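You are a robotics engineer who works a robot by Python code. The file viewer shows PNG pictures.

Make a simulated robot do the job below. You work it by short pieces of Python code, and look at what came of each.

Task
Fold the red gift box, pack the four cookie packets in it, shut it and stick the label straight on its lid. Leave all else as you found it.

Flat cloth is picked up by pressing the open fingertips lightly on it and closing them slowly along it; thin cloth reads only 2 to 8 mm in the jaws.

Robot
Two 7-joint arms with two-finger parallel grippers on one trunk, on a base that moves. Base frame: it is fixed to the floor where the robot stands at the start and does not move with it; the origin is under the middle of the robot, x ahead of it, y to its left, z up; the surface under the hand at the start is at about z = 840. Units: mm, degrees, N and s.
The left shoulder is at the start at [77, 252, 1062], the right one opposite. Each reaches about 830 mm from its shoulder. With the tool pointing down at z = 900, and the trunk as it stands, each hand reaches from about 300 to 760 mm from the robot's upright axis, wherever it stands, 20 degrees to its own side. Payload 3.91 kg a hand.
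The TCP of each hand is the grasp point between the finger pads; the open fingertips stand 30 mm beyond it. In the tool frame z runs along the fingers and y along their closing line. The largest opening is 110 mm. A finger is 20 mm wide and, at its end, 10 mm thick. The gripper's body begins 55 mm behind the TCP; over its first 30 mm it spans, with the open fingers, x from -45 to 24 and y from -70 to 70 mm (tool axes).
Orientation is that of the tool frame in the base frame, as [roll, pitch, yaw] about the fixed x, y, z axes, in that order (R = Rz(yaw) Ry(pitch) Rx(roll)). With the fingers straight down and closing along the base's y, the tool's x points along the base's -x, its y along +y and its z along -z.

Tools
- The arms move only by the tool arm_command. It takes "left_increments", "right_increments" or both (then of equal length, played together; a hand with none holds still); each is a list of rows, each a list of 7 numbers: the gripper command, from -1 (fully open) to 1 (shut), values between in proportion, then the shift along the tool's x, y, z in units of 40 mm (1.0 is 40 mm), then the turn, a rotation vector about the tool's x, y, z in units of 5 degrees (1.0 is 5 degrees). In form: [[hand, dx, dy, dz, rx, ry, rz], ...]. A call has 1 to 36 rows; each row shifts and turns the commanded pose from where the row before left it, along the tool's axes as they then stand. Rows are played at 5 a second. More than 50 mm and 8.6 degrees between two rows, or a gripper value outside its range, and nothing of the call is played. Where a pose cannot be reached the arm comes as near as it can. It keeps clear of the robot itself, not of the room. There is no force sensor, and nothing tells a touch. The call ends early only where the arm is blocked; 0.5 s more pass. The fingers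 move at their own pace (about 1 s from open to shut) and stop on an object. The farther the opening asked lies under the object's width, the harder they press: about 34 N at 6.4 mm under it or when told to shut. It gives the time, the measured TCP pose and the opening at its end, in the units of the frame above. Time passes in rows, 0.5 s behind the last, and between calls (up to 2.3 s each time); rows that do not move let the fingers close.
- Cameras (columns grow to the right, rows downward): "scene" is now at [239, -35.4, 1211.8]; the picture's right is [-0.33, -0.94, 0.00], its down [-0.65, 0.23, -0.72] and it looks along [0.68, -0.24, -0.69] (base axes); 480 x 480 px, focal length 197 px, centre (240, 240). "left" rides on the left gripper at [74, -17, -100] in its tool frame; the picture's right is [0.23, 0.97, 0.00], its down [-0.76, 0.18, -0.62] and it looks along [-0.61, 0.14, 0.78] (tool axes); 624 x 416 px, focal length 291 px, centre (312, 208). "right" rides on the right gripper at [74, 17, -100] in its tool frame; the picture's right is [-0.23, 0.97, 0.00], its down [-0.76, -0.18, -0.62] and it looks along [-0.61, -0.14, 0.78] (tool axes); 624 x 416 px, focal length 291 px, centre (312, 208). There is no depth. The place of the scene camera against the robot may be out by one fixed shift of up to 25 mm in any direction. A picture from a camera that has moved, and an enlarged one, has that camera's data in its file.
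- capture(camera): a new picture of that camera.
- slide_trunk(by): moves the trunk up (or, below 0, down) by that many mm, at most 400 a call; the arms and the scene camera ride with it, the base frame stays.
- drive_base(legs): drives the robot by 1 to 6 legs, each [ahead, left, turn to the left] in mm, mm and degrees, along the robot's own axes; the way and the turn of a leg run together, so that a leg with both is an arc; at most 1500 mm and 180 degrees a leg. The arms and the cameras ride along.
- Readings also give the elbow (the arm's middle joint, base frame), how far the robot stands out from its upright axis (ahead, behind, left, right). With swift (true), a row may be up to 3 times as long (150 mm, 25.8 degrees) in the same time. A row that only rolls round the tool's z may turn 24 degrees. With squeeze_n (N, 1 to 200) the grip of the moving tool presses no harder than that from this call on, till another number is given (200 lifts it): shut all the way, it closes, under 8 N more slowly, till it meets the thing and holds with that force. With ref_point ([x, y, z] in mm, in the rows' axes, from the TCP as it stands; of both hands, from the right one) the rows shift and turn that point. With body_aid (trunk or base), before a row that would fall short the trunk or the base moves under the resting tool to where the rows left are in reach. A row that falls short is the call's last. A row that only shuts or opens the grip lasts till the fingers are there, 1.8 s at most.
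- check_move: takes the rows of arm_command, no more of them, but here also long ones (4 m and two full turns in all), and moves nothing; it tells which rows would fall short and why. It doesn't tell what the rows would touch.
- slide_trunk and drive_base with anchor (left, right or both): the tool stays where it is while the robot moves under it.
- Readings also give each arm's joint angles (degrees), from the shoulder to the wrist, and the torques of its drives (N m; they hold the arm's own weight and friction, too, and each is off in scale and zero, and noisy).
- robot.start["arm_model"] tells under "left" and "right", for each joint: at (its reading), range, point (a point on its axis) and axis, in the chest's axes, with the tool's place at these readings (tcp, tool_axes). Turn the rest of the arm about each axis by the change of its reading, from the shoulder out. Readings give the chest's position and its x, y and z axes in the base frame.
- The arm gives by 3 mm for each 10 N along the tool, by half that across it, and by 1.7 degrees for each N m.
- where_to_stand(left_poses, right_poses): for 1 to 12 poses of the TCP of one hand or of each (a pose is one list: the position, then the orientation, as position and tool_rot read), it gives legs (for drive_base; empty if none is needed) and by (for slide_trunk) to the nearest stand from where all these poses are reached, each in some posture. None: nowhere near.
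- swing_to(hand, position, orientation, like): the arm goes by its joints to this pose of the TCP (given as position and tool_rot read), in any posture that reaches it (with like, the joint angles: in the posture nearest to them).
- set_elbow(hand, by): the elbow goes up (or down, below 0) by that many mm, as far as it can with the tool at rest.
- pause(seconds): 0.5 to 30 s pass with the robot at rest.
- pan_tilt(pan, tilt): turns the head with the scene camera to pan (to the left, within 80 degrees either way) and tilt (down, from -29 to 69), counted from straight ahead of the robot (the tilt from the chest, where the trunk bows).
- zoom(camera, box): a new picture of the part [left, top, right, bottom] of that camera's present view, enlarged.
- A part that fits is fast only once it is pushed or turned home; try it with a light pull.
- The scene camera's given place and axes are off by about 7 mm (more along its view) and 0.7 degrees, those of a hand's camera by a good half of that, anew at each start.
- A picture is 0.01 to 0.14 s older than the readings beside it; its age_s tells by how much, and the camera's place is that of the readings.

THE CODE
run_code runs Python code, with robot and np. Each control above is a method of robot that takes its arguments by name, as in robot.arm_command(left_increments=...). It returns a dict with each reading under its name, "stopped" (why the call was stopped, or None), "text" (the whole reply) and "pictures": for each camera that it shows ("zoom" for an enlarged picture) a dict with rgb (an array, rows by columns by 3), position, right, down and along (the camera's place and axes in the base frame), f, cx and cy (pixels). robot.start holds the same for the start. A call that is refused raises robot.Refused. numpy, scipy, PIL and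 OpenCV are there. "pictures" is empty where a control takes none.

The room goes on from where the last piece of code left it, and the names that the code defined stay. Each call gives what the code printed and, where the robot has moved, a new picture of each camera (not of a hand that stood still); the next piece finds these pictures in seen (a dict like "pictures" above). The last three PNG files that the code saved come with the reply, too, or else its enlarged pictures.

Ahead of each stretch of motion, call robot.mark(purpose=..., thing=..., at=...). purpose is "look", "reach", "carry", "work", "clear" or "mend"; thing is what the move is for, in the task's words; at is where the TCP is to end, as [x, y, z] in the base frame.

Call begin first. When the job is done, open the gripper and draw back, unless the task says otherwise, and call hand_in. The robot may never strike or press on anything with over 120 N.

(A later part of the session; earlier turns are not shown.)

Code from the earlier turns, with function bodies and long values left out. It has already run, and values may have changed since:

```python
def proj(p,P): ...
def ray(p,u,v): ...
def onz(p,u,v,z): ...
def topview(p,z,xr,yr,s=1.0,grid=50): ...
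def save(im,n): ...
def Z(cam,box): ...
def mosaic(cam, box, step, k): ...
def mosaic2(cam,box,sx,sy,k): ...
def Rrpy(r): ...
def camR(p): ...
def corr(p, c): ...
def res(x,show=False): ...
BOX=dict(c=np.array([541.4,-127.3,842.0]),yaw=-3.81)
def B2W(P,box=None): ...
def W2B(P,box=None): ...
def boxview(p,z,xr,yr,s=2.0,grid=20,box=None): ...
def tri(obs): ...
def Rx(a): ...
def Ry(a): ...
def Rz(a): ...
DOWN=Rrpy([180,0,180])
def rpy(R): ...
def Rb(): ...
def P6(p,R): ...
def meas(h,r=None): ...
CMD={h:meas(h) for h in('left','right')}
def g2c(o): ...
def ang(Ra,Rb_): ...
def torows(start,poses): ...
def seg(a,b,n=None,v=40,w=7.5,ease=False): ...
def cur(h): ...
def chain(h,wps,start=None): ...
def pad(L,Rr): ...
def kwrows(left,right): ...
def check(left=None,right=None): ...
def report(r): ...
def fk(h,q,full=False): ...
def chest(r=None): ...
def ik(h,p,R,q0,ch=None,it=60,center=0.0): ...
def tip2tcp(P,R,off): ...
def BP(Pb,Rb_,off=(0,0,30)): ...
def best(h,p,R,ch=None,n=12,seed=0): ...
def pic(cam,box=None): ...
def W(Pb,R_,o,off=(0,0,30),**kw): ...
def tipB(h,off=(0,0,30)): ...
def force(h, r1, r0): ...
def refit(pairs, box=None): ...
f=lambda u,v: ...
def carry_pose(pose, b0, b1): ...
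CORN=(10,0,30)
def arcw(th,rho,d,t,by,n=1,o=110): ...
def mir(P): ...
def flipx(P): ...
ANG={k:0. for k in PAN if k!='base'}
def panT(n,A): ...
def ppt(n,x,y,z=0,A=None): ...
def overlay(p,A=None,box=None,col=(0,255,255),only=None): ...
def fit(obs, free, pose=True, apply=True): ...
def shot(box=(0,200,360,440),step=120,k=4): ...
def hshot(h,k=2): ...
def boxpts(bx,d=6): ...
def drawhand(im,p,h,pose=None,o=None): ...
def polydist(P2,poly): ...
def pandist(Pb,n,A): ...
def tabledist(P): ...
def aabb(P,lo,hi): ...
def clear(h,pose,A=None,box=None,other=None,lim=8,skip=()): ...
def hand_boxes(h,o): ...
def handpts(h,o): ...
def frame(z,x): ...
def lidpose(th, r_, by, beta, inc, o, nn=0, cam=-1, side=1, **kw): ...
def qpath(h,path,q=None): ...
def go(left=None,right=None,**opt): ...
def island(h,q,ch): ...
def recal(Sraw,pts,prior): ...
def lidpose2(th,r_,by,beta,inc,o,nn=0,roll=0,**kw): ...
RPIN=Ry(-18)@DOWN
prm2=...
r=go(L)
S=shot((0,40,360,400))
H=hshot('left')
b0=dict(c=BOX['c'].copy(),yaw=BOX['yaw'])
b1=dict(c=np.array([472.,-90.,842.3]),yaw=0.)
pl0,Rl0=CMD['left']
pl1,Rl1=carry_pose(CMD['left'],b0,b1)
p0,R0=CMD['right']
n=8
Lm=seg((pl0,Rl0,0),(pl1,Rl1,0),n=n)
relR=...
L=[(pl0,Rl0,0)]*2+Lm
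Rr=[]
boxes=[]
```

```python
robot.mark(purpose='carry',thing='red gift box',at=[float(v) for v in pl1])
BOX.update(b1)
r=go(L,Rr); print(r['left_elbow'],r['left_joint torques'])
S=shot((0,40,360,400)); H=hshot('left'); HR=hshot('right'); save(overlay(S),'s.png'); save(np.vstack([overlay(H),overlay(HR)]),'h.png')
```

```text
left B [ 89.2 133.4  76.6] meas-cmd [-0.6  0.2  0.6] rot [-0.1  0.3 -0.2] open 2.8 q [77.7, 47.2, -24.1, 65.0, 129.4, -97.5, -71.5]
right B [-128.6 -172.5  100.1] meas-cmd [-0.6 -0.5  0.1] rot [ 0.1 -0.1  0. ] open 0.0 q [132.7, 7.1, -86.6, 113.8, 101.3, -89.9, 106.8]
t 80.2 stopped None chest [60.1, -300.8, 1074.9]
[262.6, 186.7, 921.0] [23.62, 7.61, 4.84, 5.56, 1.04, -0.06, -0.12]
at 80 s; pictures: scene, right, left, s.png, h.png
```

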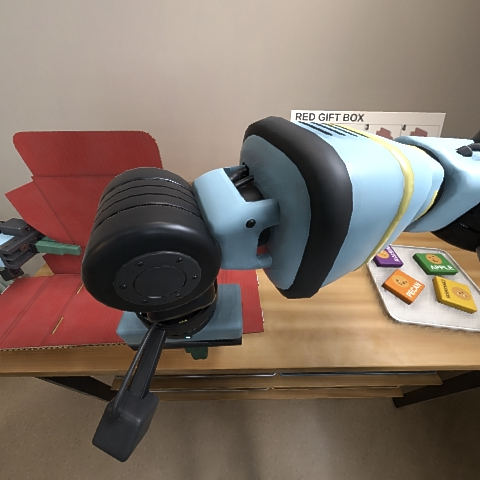

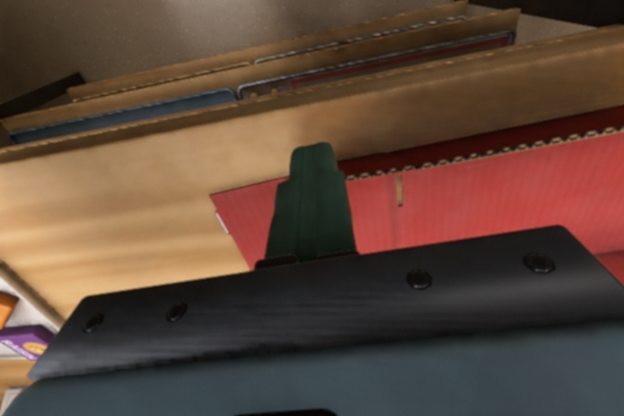

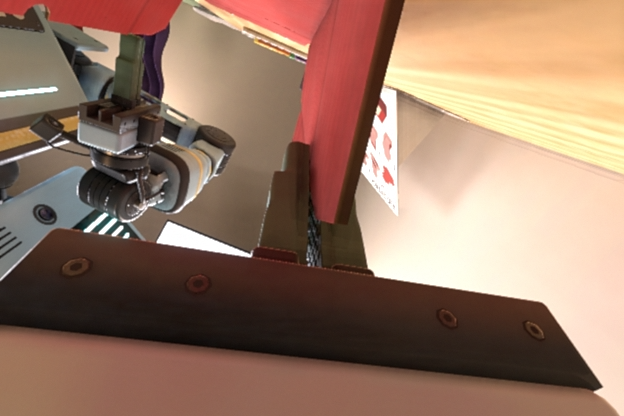

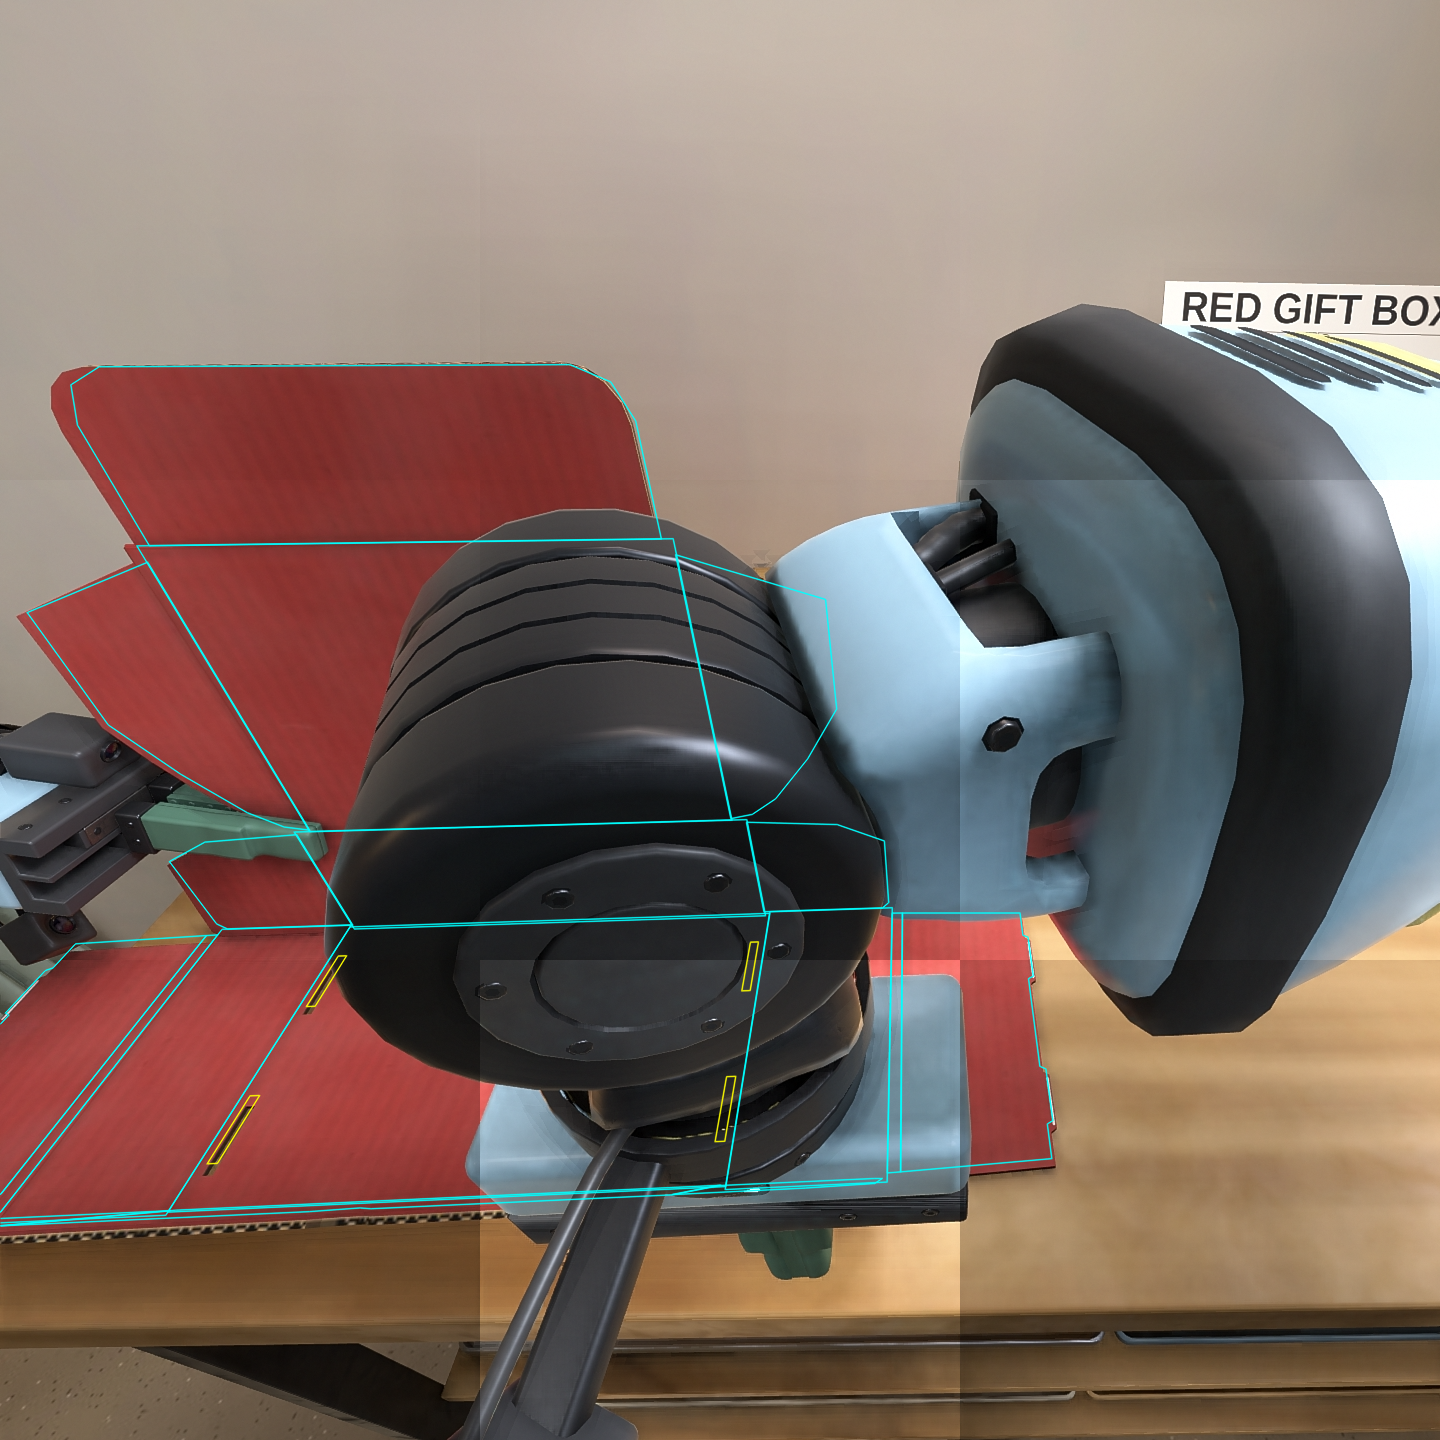

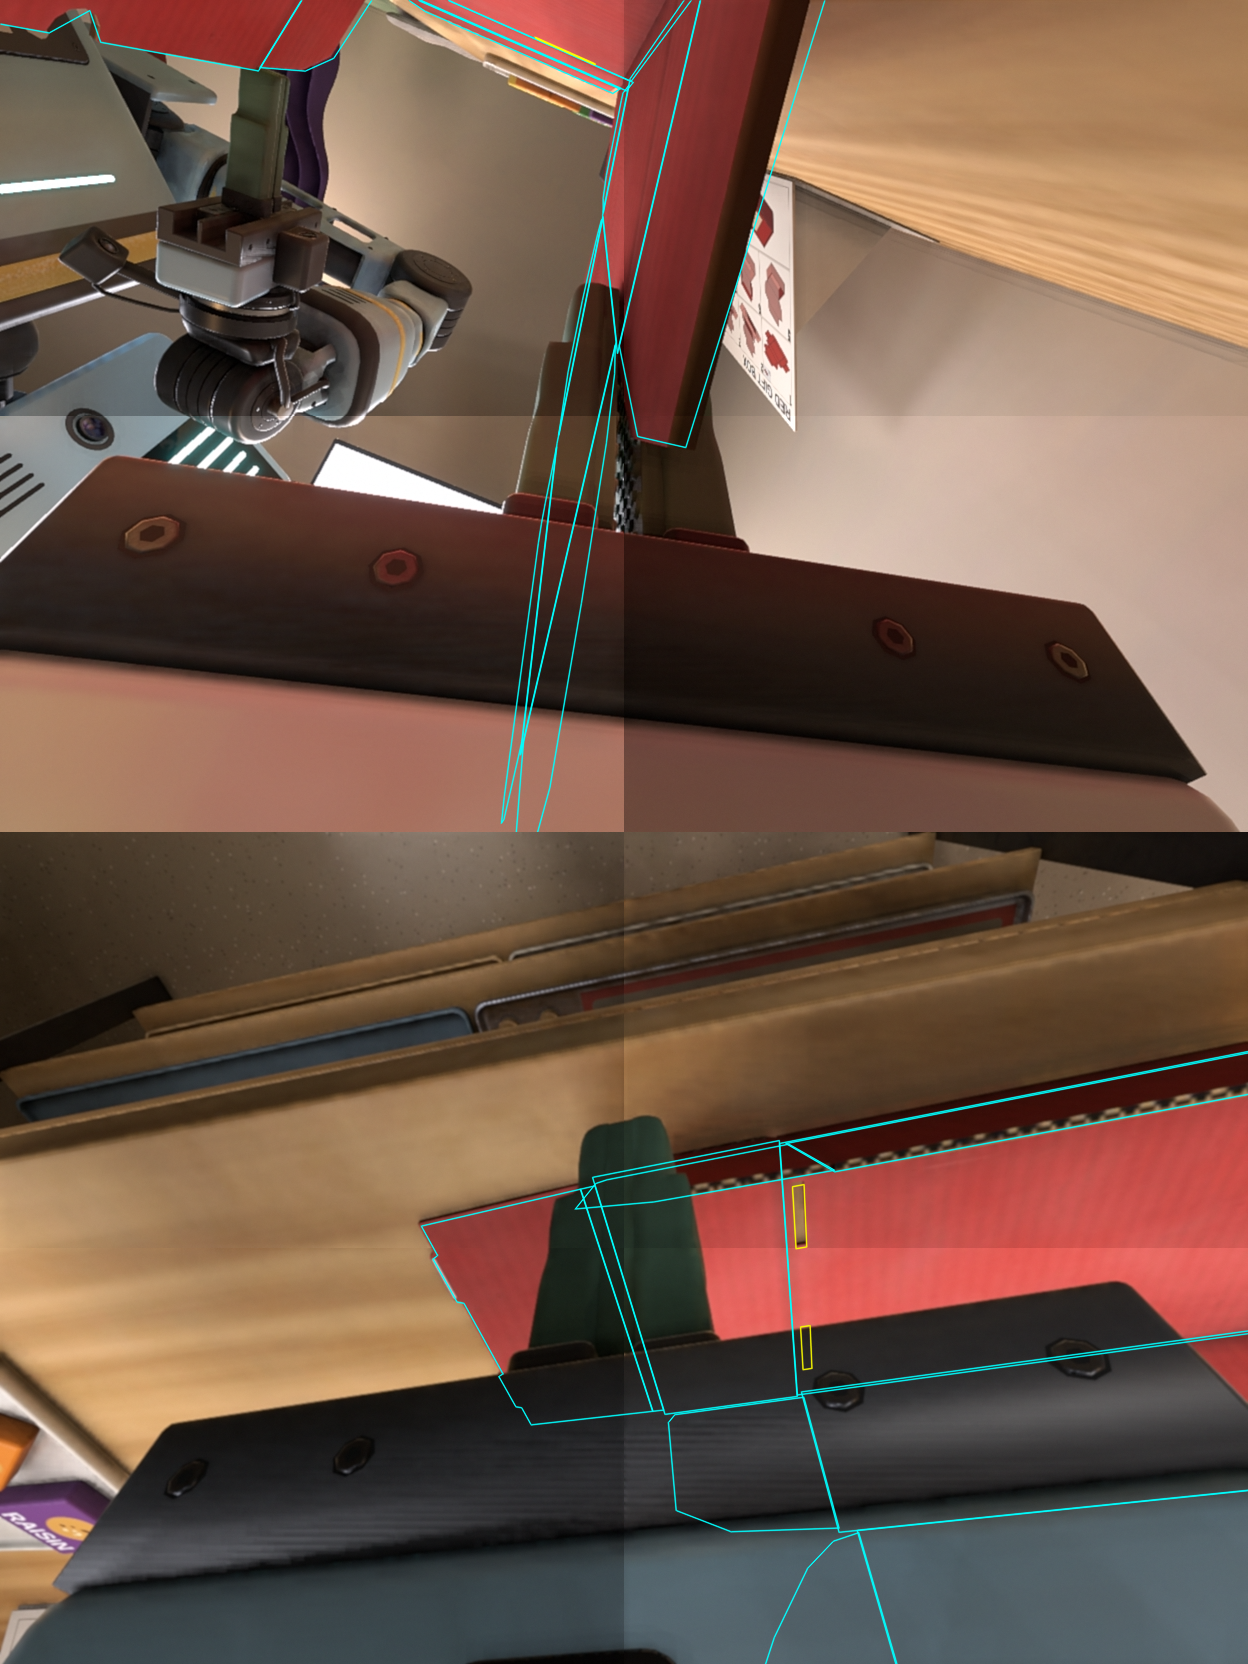

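```python
BOX['c']=B2W([-2,0.5,0]); ANG['F']=66
STICK=np.vstack([handpts('right',0)['tip'],handpts('right',0)['fing']])
def touch(panel,A,P0,dirn,R_,back=60):
    # move the shut fingers (tip centre P0, box frame) along -dirn from outside until they touch the panel
    pts=(STICK-[0,0,30])@R_.T
    for t in np.arange(back,-40,-1.0):
        P=np.asarray(P0,float)+t*np.asarray(dirn)
        if pandist(pts+P,panel,A).min()<=0.3: return P
    return None
def earpath(panel,eps,s=52,h=30,z=12,Rf=lambda e:DOWN,A0=None):
    sx=1 if panel[0]=='K' else -1; sy=1 if panel[1]=='L' else -1; out=[]
    for e in eps:
        A=dict(A0 or ANG); A[panel]=e
        P=ppt(panel,sx*(79+h),sy*(120+s),-1.2,A); nrm=ppt(panel,sx*(79+h),sy*(120+s),-2.2,A)-P
        nrm[2]=0; nrm/=np.linalg.norm(nrm); P[2]=z(e) if callable(z) else z
        out.append(touch(panel,A,P,nrm,Rf(e)))
    return out
eps=[0,20,40,60,80,100,118,134,148,160]
PP=earpath('FR',eps,s=54,h=22)
for e,P in zip(eps,PP): print(e,P.round(),clear('right',W(P,DOWN,0),dict(ANG,FR=e),other=cur('left')))
```

```text
0 [-118. -174.   12.] {'fing-FR': 0.1}
20 [-101. -183.   12.] {'fing-FR': 0.1}
40 [ -78. -182.   12.] {'fing-FR': 0.0}
60 [ -58. -171.   12.] {'fing-FR': 0.0}
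80 [ -43. -149.   12.] {'tip-FR': 7.3, 'fing-FR': 0.0}
100 [ -36. -129.   12.] {'tip-FR': 3.5, 'fing-FR': 0.0}
118 [ -36. -112.   12.] {'tip-FR': 0.3, 'fing-FR': 0.0}
134 [-39. -98.  12.] {'tip-FR': 0.0, 'fing-FR': 1.1}
148 [-44. -86.  12.] {'tip-FR': 0.0, 'fing-FR': 4.7}
160 [-51. -77.  12.] {'tip-FR': 0.3}
at 80 s; pictures: none, as the robot has not moved
```

```python
wps=[W([-124,-174,16],DOWN,0,n=2)]+[W(P,DOWN,0,n=1) for P in PP[1:]]+[W(PP[-1],DOWN,0,n=1)]
wps+=[W([-36,-100,14],DOWN,0,n=1),W([-26,-128,18],DOWN,0,n=1),W([-18,-158,24],Rx(5)@DOWN,0,n=1),W([0,-190,30],Rx(13)@DOWN,0,n=1)]
Rr=chain('right',wps); print(Rx(13)@DOWN[:,2])
robot.mark(purpose='work',thing='front right ear of the red gift box',at=[float(v) for v in W(PP[-1],DOWN,0)[0]])
r=go(None,Rr)
ANG['FR']=85
S=shot((0,40,360,400)); H=hshot('left'); HR=hshot('right'); save(overlay(S),'s.png'); save(np.vstack([overlay(H),overlay(HR)]),'h.png')
```

```text
[ 0.    0.22 -0.97]
left B [ 91.4 132.8  76.2] meas-cmd [-0.4  0.1  0.2] rot [ 0.   0.1 -0.3] open 2.8 q [77.7, 47.0, -24.3, 64.4, 129.2, -97.9, -72.1]
right B [  -0.8 -196.9   57.9] meas-cmd [-0.8 -0.2 -1.3] rot [-0.2 -0.2 -0. ] open 0.0 q [123.9, 18.4, -88.6, 101.3, 93.6, -78.7, 82.7]
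t 83.9 stopped None chest [58.6, -301.8, 1076.3]
at 84 s; pictures: scene, right, s.png, h.png
```

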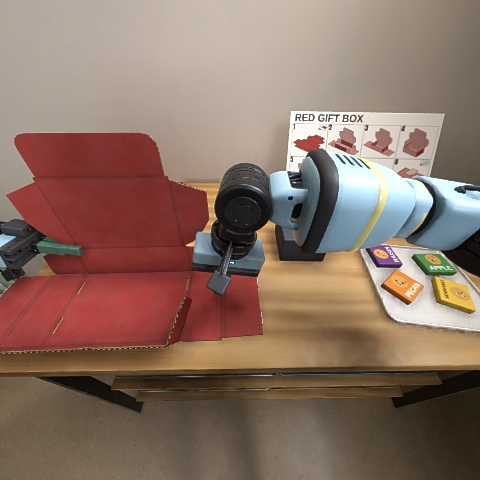

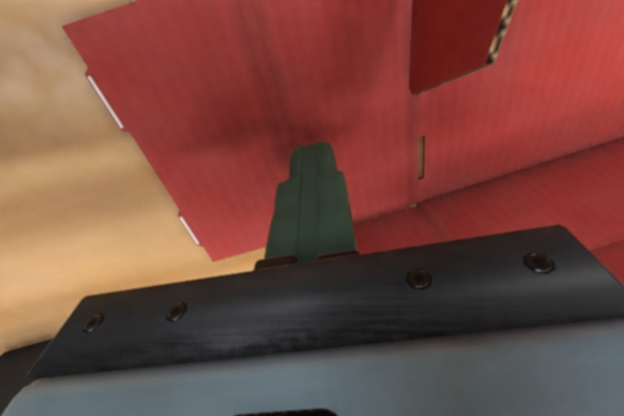

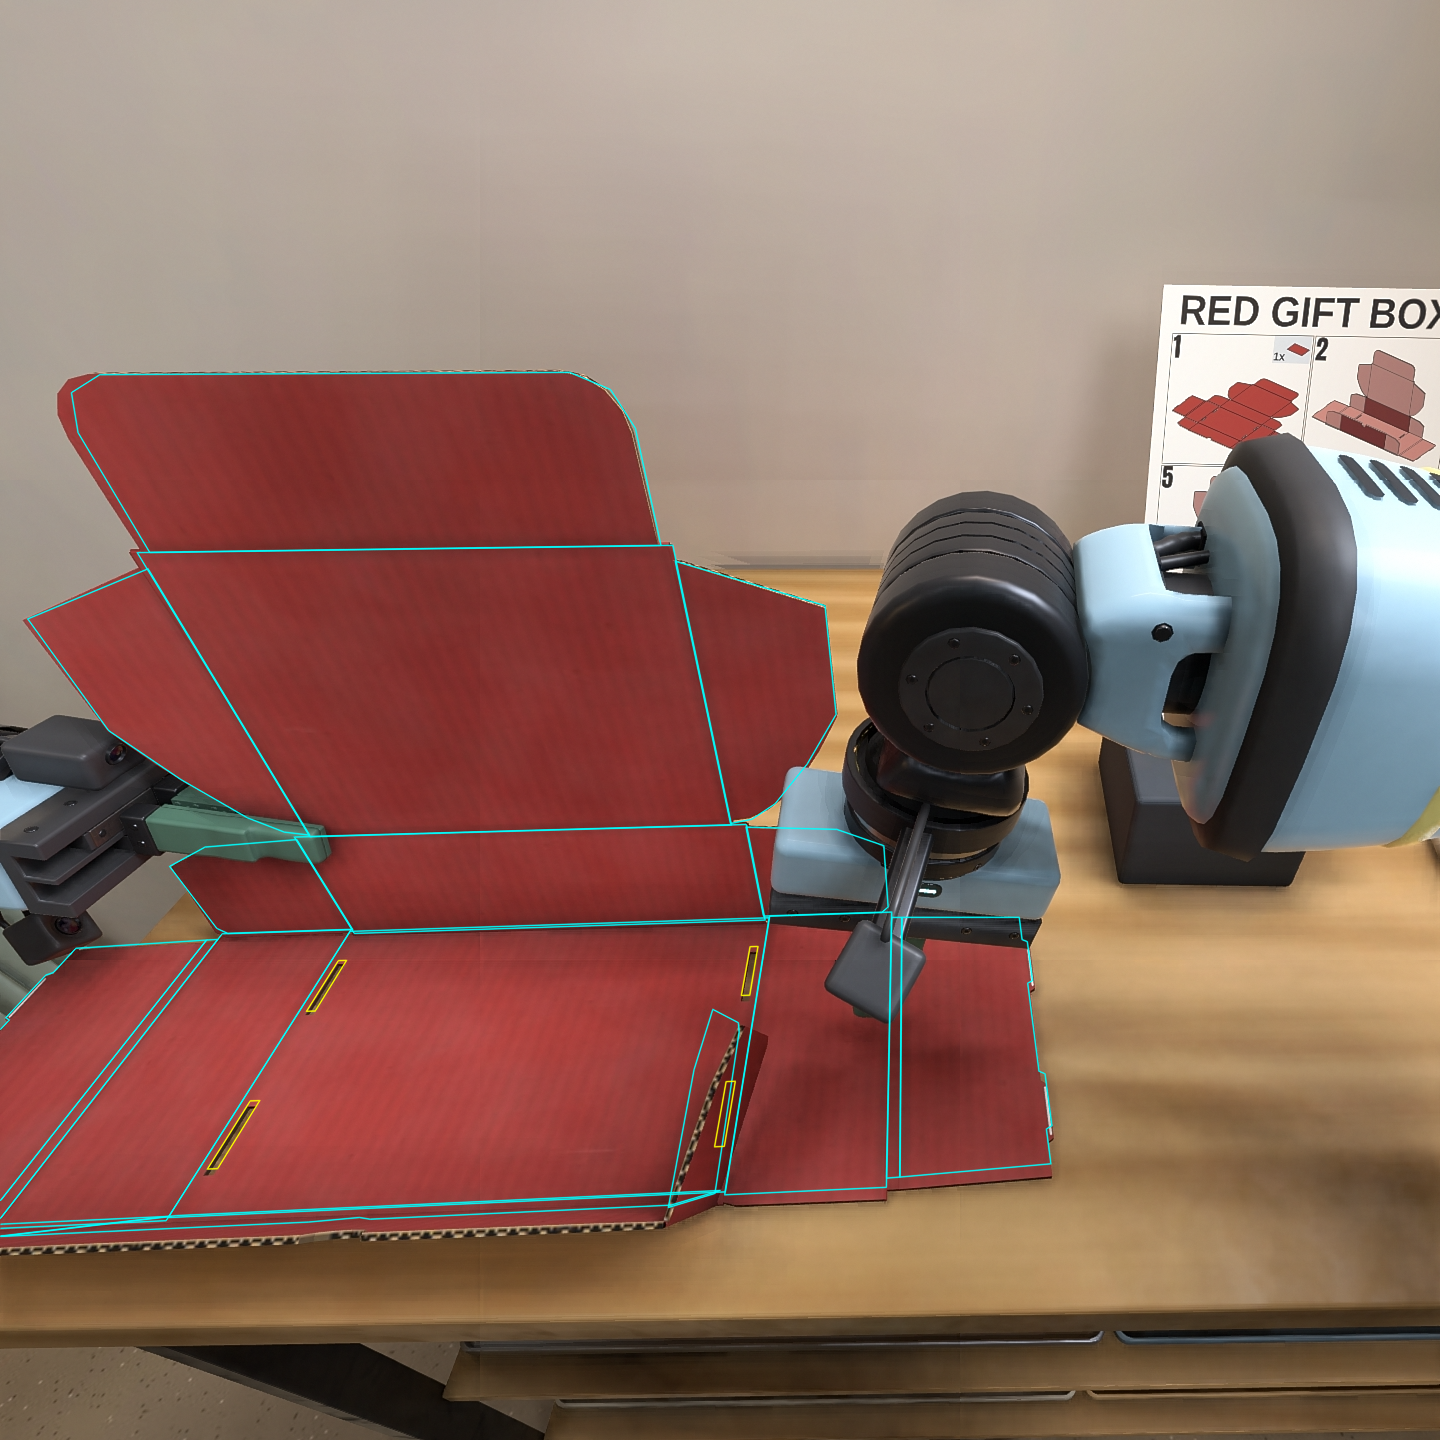

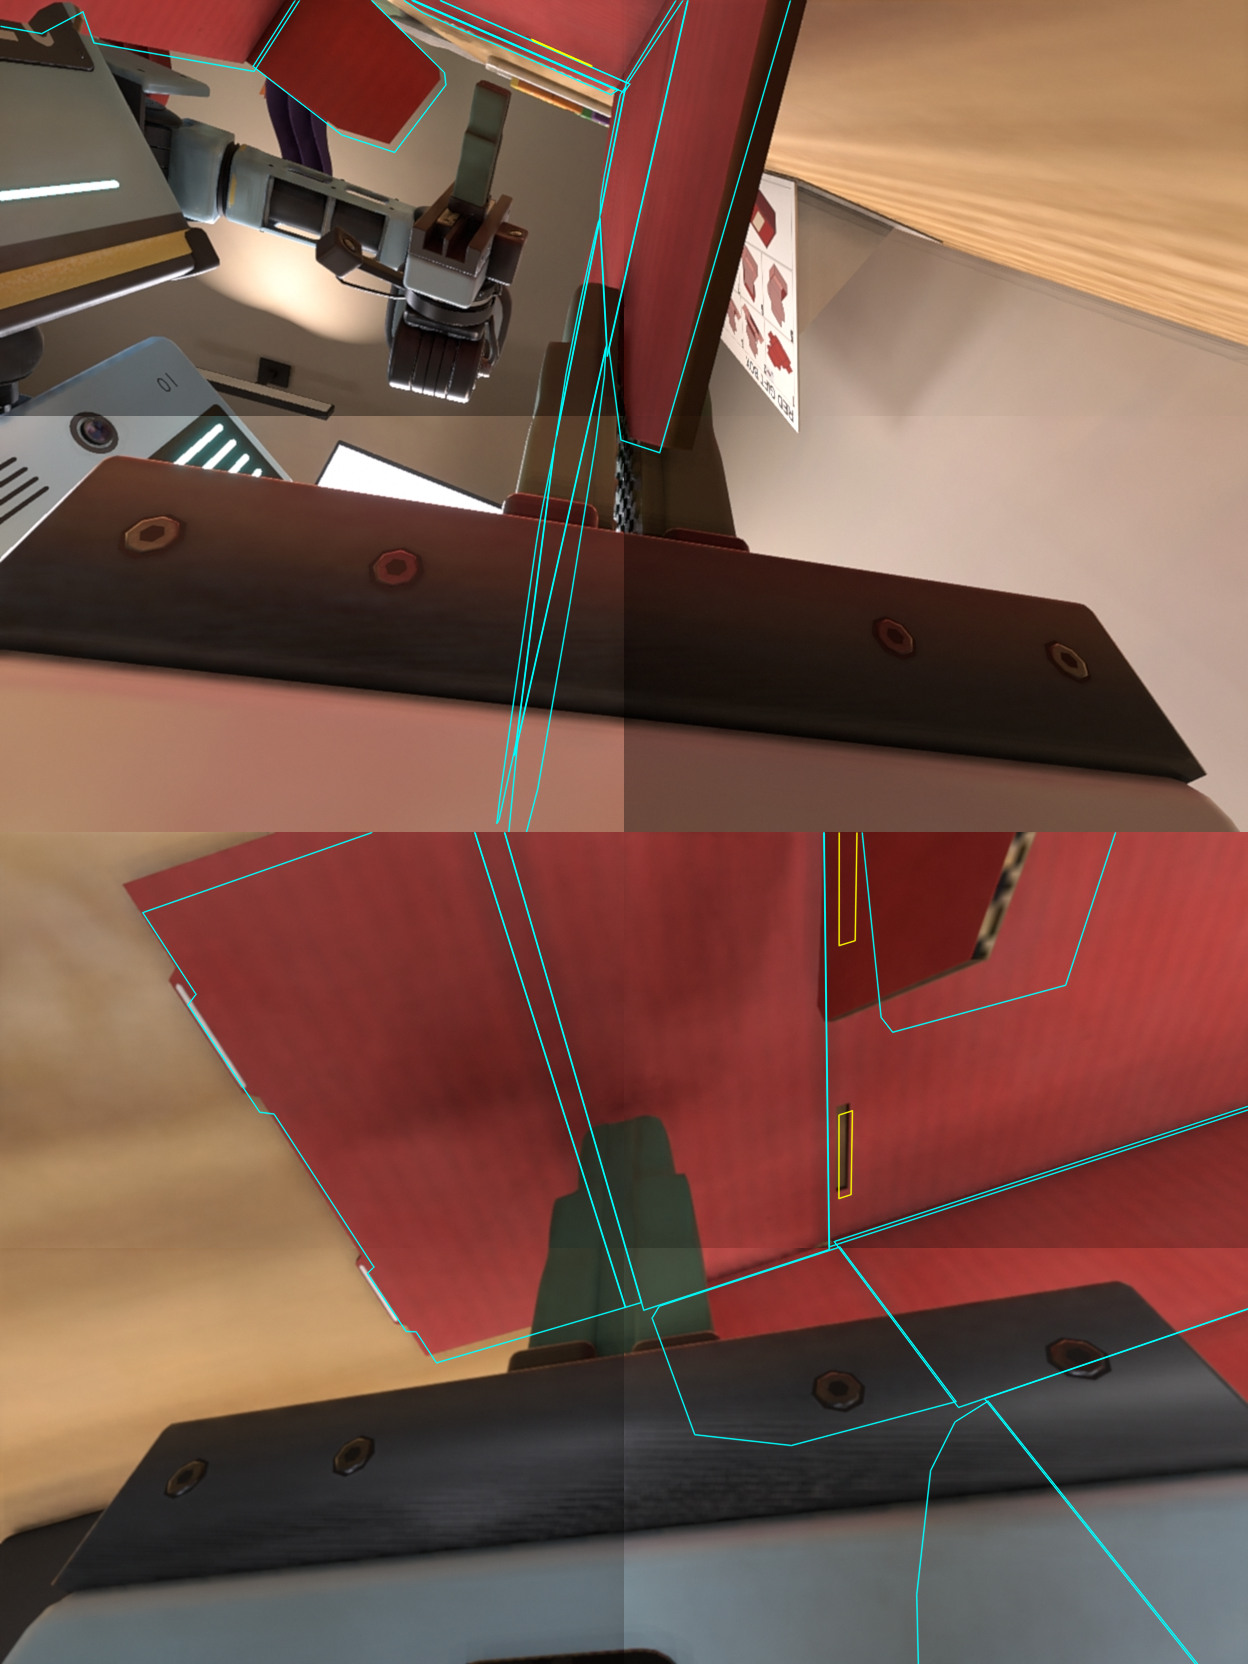

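```python
ANG['FR']=74
fit([(S,'IR',-73.1,-274.1,1051,1176),(S,'OR',-80.3,-196.8,886,1198),(S,'base',25.2,119.1,305,1016),(S,'base',-58.1,119.1,204,1175),(S,'base',25.2,-119.1,750,999),(S,'FR',-133.8,-195,742,1027),(S,'FR',-86.5,-195,764,1035),(S,'F',-151.8,-120.5,665,1220),(S,'F',-151.8,-11,361,1231),(HR,'IR',-73.1,-274.1,124,53),(HR,'IR',73.1,-274.1,427,524),(HR,'FR',-133.8,-195,990,127),(HR,'FR',-86.5,-195,833,190),(S,'lid',305,112.4,131,550),(S,'WR',276.4,-175.7,826,607)],['F','FR','K'])
def Rk(e):
    s=np.clip((e-25)/115,0,1); s=s*s*(3-2*s)
    return Ry(-27*np.clip((e-40)/110,0,1))@Rx(45*(1-s))@DOWN
eps=[0,20,40,60,80,100,118,134,148,162]
PK=earpath('KR',eps,s=56,h=22,z=17,Rf=Rk)
for e,P in zip(eps,PK): print(e,P.round(),clear('right',W(P,Rk(e),0),dict(ANG,KR=e),other=cur('left')))
```

```text
dpose [-3.2 -0.  -0.4] {'F': 65.0, 'FR': 74.1, 'K': 82.0} res mm [0.6 0.4 0.5 0.3 1.3 1.2 0.6 0.5 0.7 0.6 0.8 0.3 0.7 2.3 1.6]
0 [  98. -176.   17.] {'tip-KR': 1.5, 'fing-KR': 0.0}
20 [  75. -177.   17.] {'tip-KR': 0.0, 'fing-KR': 1.7}
40 [  56. -171.   17.] {'tip-KR': 0.0, 'fing-KR': 5.6}
60 [  41. -159.   17.] {'tip-KR': 0.0, 'fing-KR': 5.9}
80 [  30. -142.   17.] {'tip-KR': 0.0, 'fing-KR': 4.1}
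100 [  25. -123.   17.] {'tip-KR': 0.2, 'fing-KR': 2.4}
118 [  26. -107.   17.] {'tip-KR': 0.0, 'fing-KR': 2.6}
134 [ 32. -92.  17.] {'tip-KR': 0.0, 'fing-KR': 4.9}
148 [ 40. -81.  17.] {'tip-KR': 0.2}
162 [ 52. -71.  17.] {'tip-KR': 0.0}
at 84 s; pictures: none, as the robot has not moved
```

```python
wps=[W([45,-212,28],Rx(28)@DOWN,0,n=2),W([92,-216,24],Rx(42)@DOWN,0,n=2),W([108,-200,20],Rk(0),0,n=1),W([104,-178,17],Rk(0),0,n=1)]
wps+=[W(P,Rk(e),0,w=8.4) for e,P in zip(eps[1:],PK[1:])]+[W(PK[-1],Rk(162),0,n=1)]
wps+=[W([30,-94,26],Ry(-22)@DOWN,0,n=1),W([24,-120,48],Ry(-15)@DOWN,0,n=1),W([22,-148,74],Ry(-8)@Rx(3)@DOWN,0,n=1),W([12,-185,80],Ry(-3)@Rx(9)@DOWN,0,n=1)]
Rr=chain('right',wps); print(len(Rr))
for i,w in enumerate(Rr):
    c_=clear('right',w,dict(ANG,KR=0 if i<6 else 75),other=cur('left'),lim=5,skip=[('tip','KR'),('fing','KR')] if i>=6 else [])
    if c_: print(i,c_)
robot.mark(purpose='work',thing='back right ear of the red gift box',at=[float(v) for v in W(PK[-1],Rk(162),0)[0]])
r=go(None,Rr)
ANG['KR']=76
S=shot((0,100,360,460)); H=hshot('left'); HR=hshot('right'); save(overlay(S),'s.png'); save(np.vstack([overlay(H),overlay(HR)]),'h.png')
```

```text
24
3 {'rail-stand': 9.1, 'house-stand': 1.0}
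4 {'house-stand': 3.3}
left B [ 93.7 133.3  76.2] meas-cmd [-0.4 -0.1  0.2] rot [-0.1  0.1 -0.3] open 2.8 q [77.9, 47.1, -24.2, 64.7, 129.3, -97.9, -71.7]
right B [   9.1 -190.2  109.4] meas-cmd [-1.4 -0.5 -0.2] rot [-0.  -0.1  0.2] open 0.0 q [129.0, 14.8, -84.8, 98.2, 95.4, -86.6, 83.9]
t 89.2 stopped None chest [58.8, -301.2, 1074.0]
at 89 s; pictures: scene, right, s.png, h.png
```

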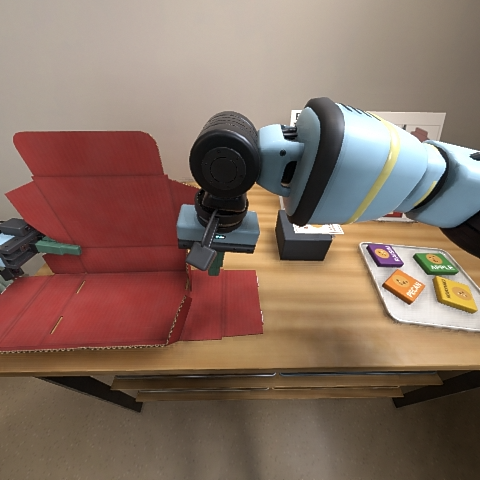

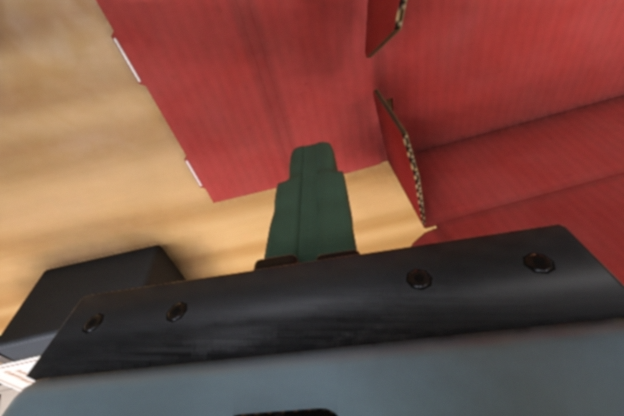

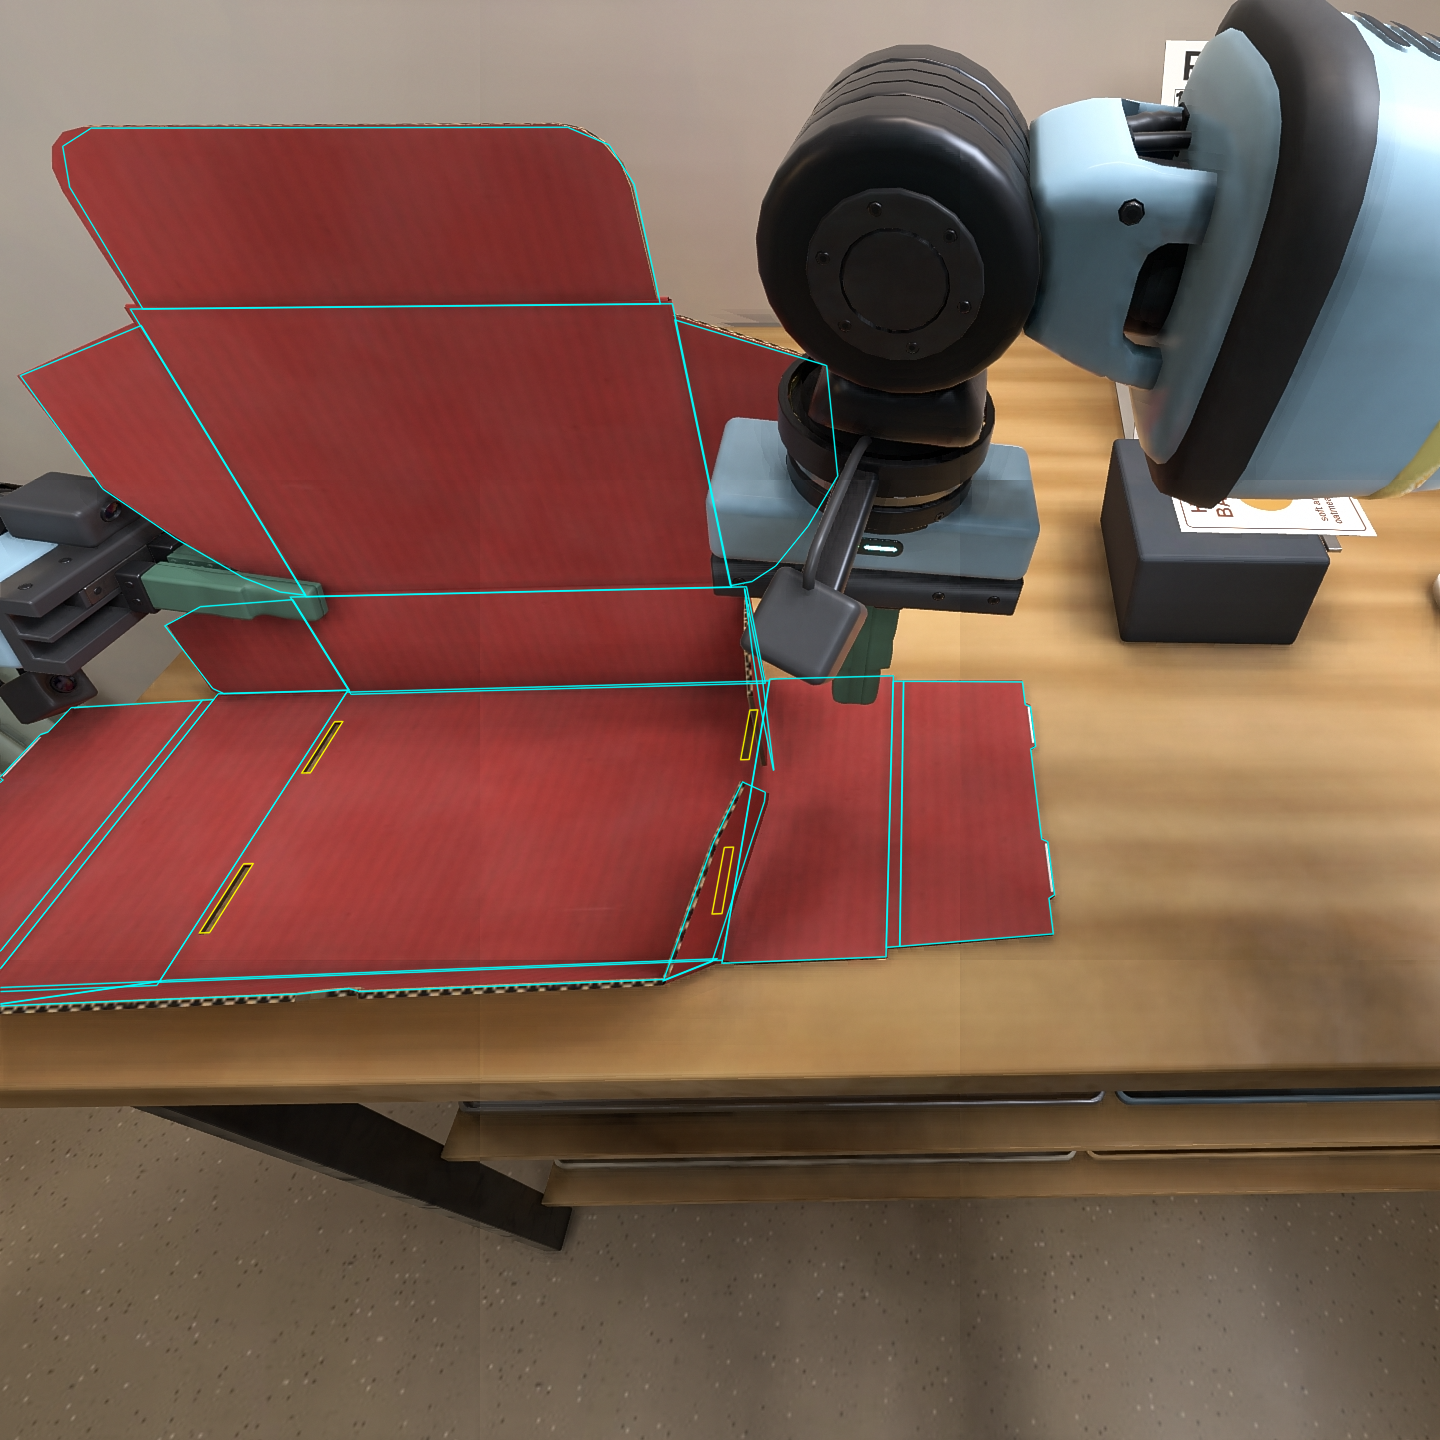

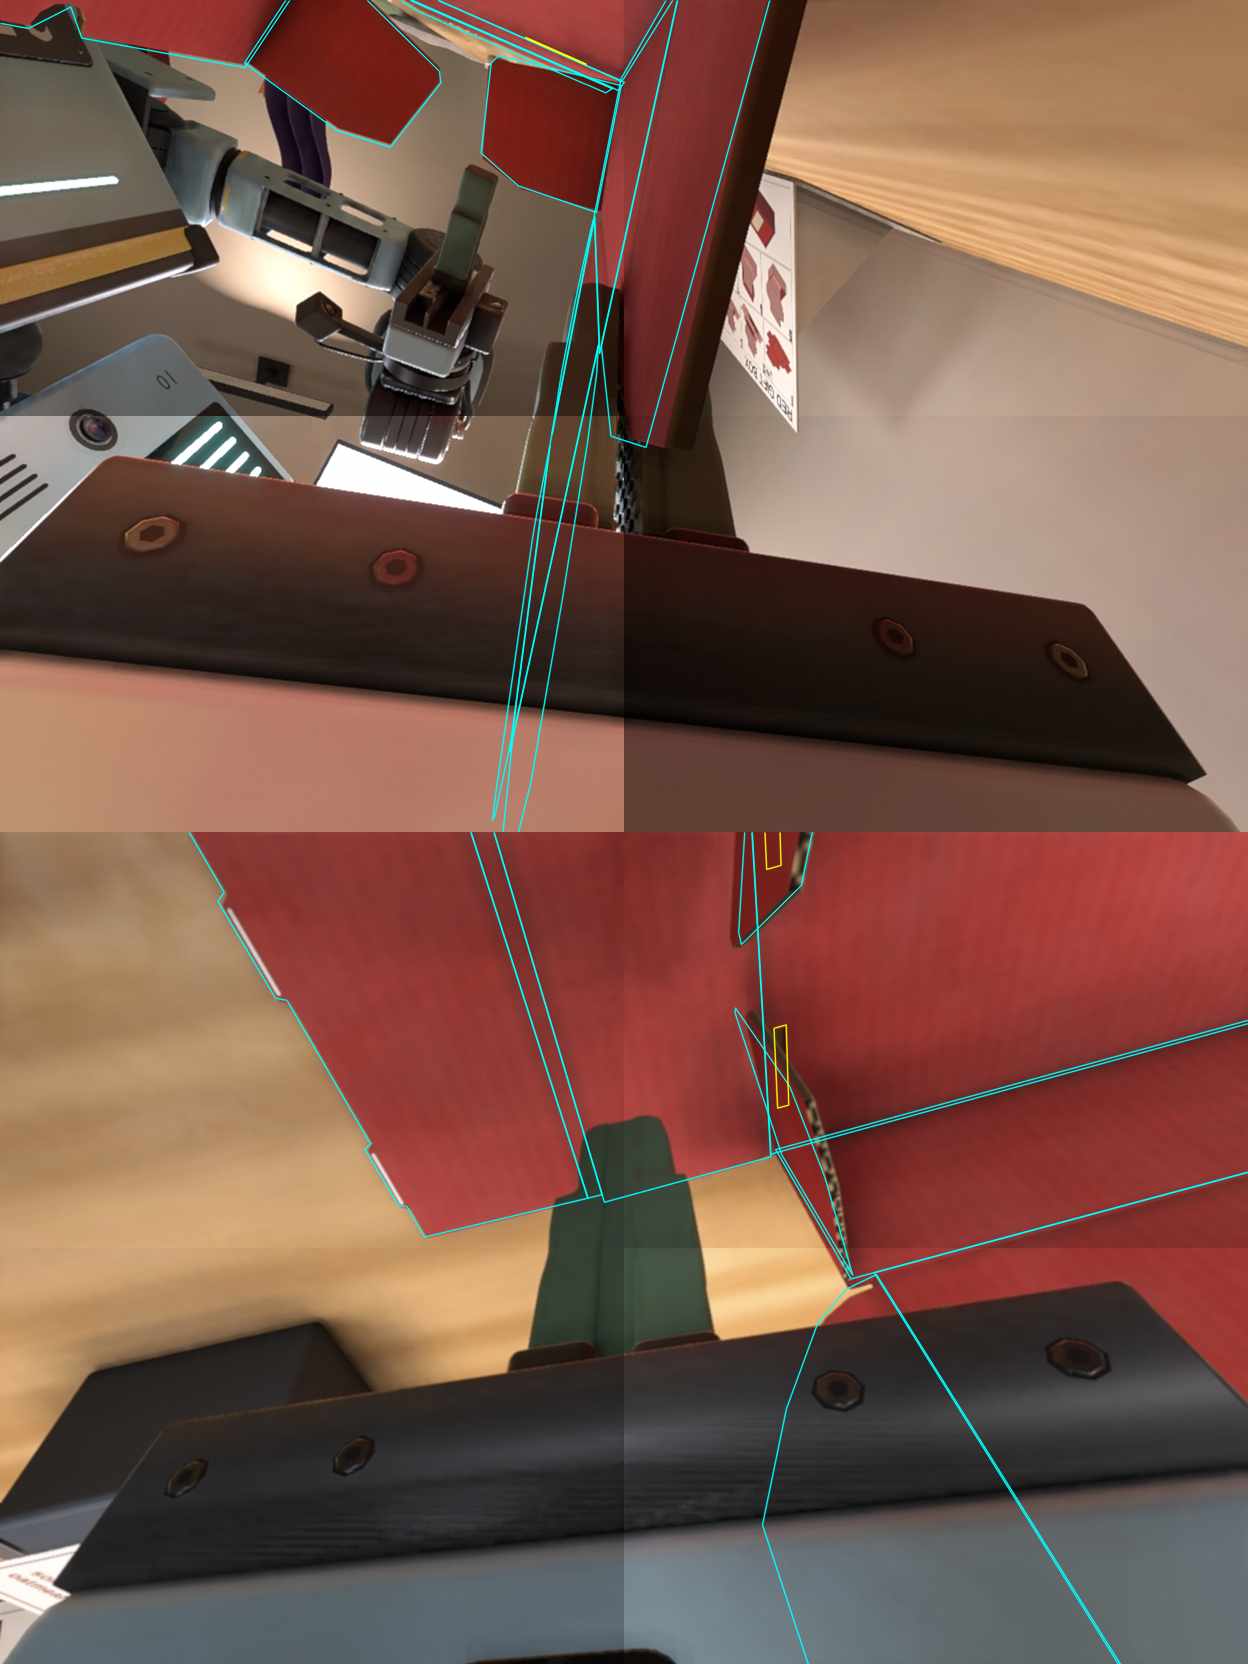

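```python
ANG['KR']=80; ANG['F']=64
robot.mark(purpose='look',thing='room beside the right elbow',at=[float(v) for v in CMD['right'][0]])
r=robot.pan_tilt(pan=-62,tilt=43.7); LAST=r
SR=shot((0,0,480,480),160,2.5); save(SR['rgb'],'s.png')
r=robot.pan_tilt(pan=-3,tilt=43.7); LAST=r
```

```text
at 93 s; pictures: scene, s.png
```

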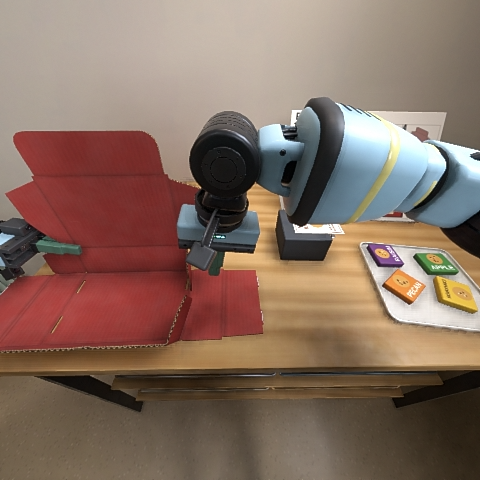

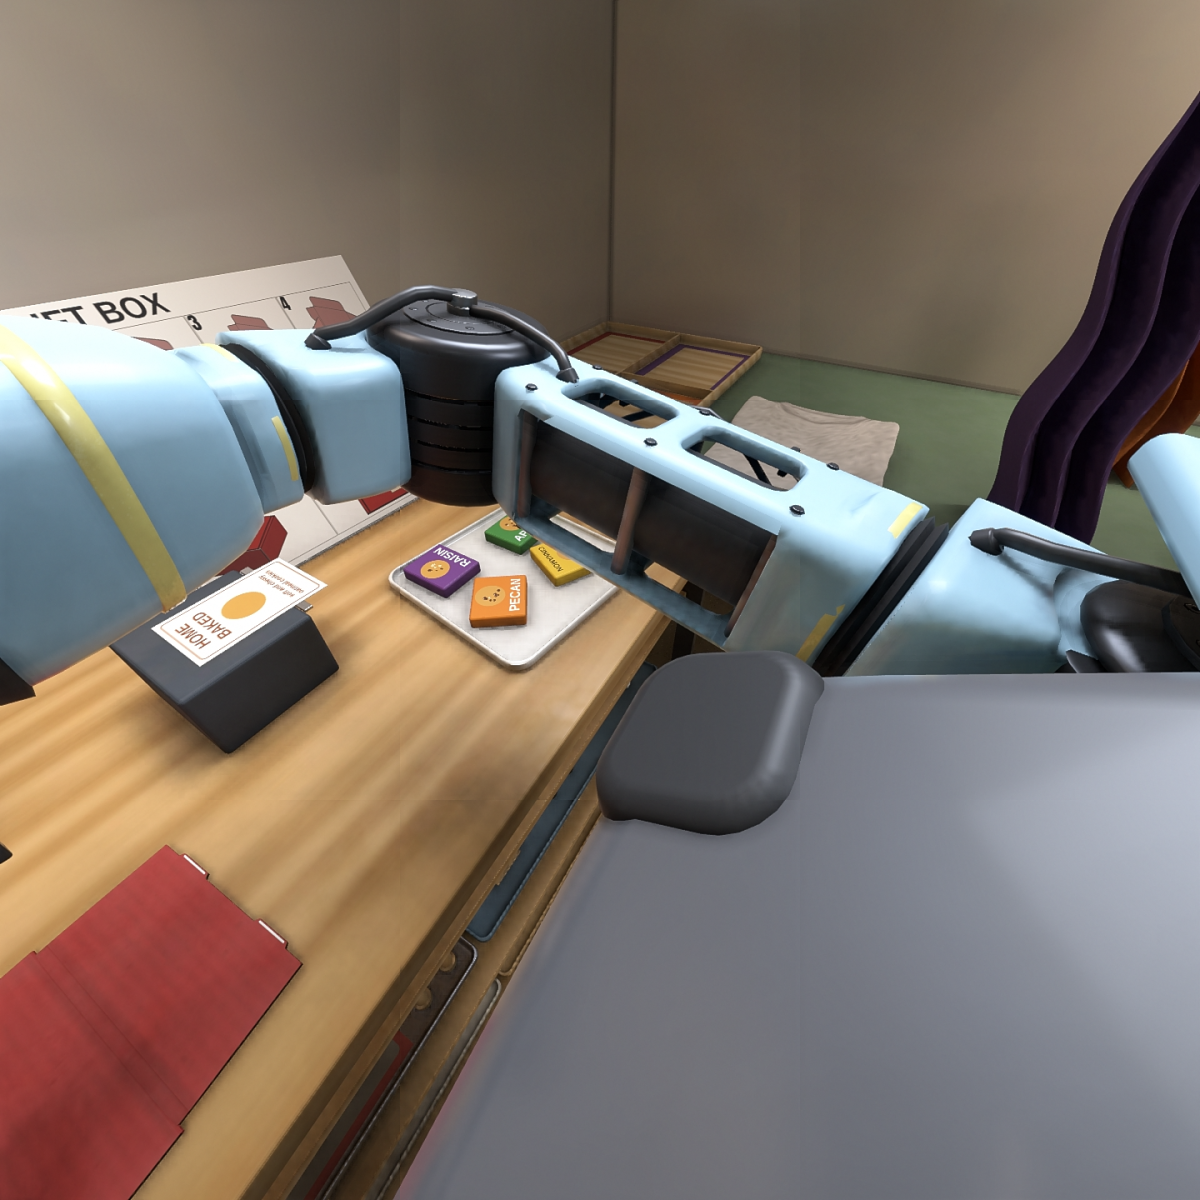

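```python
HOLD0=cur('left')   # holding pose with the wall at 82 degrees
def rot_about(pose,Pb,Rb_,shift=(0,0,0)):
    Rw=Rb()@Rb_@Rb().T; P=B2W(Pb)
    return (P+Rw@(pose[0]-P)+Rb()@np.array(shift,float),Rw@pose[1],pose[2])
def gate(h,path,A=None,other=None,lim=4,skip=()):
    bad=False
    for i,w in enumerate(path):
        Ai=A[i] if isinstance(A,list) else A
        c_=clear(h,w,Ai,other=other,lim=lim,skip=skip)
        if c_: print(h,i,c_); bad=True
    return not bad
ROLL=rot_about(HOLD0,[0,255,0],Rx(-4.5),(0,0,4))
print(W2B(ROLL[0])-W2B(HOLD0[0]), Rx(-4.5)@np.array([0,-274-255,0]))
Rr=chain('right',[W([0,-270,62],Rx(30)@DOWN,0,n=3),W([0,-300,30],Rx(46)@DOWN,0,n=2),W([0,-296,9],Rx(52)@DOWN,0,n=2)])
L=[HOLD0]*2+seg(HOLD0,ROLL,n=4)
ok=gate('right',Rr,other=cur('left'),lim=2.5)
if ok:
    robot.mark(purpose='reach',thing='right side wall of the red gift box',at=[float(v) for v in Rr[-1][0]])
    r=go(L,Rr); print(r['right_elbow'])
    S=shot((0,100,360,460)); HR=hshot('right'); save(overlay(S),'s.png'); save(overlay(HR),'h.png')
```

```text
[-0.    6.34 13.31] [   0.   -527.37   41.5 ]
left B [ 93.6 139.6  88.4] meas-cmd [-0.5 -0.2 -0.9] rot [ 0.6  0.2 -0.4] open 2.8 q [78.1, 46.9, -22.4, 63.6, 132.2, -99.0, -70.9]
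right B [   0.3 -319.1   27. ] meas-cmd [ 0.3  0.6 -0.5] rot [ 0.1 -0.3 -0.2] open 0.0 q [98.2, 54.2, -73.8, 115.5, 107.6, -49.4, 48.0]
t 94.5 stopped None chest [60.7, -302.0, 1072.4]
[282.3, -808.6, 979.7]
at 94 s; pictures: scene, right, left, s.png, h.png
```

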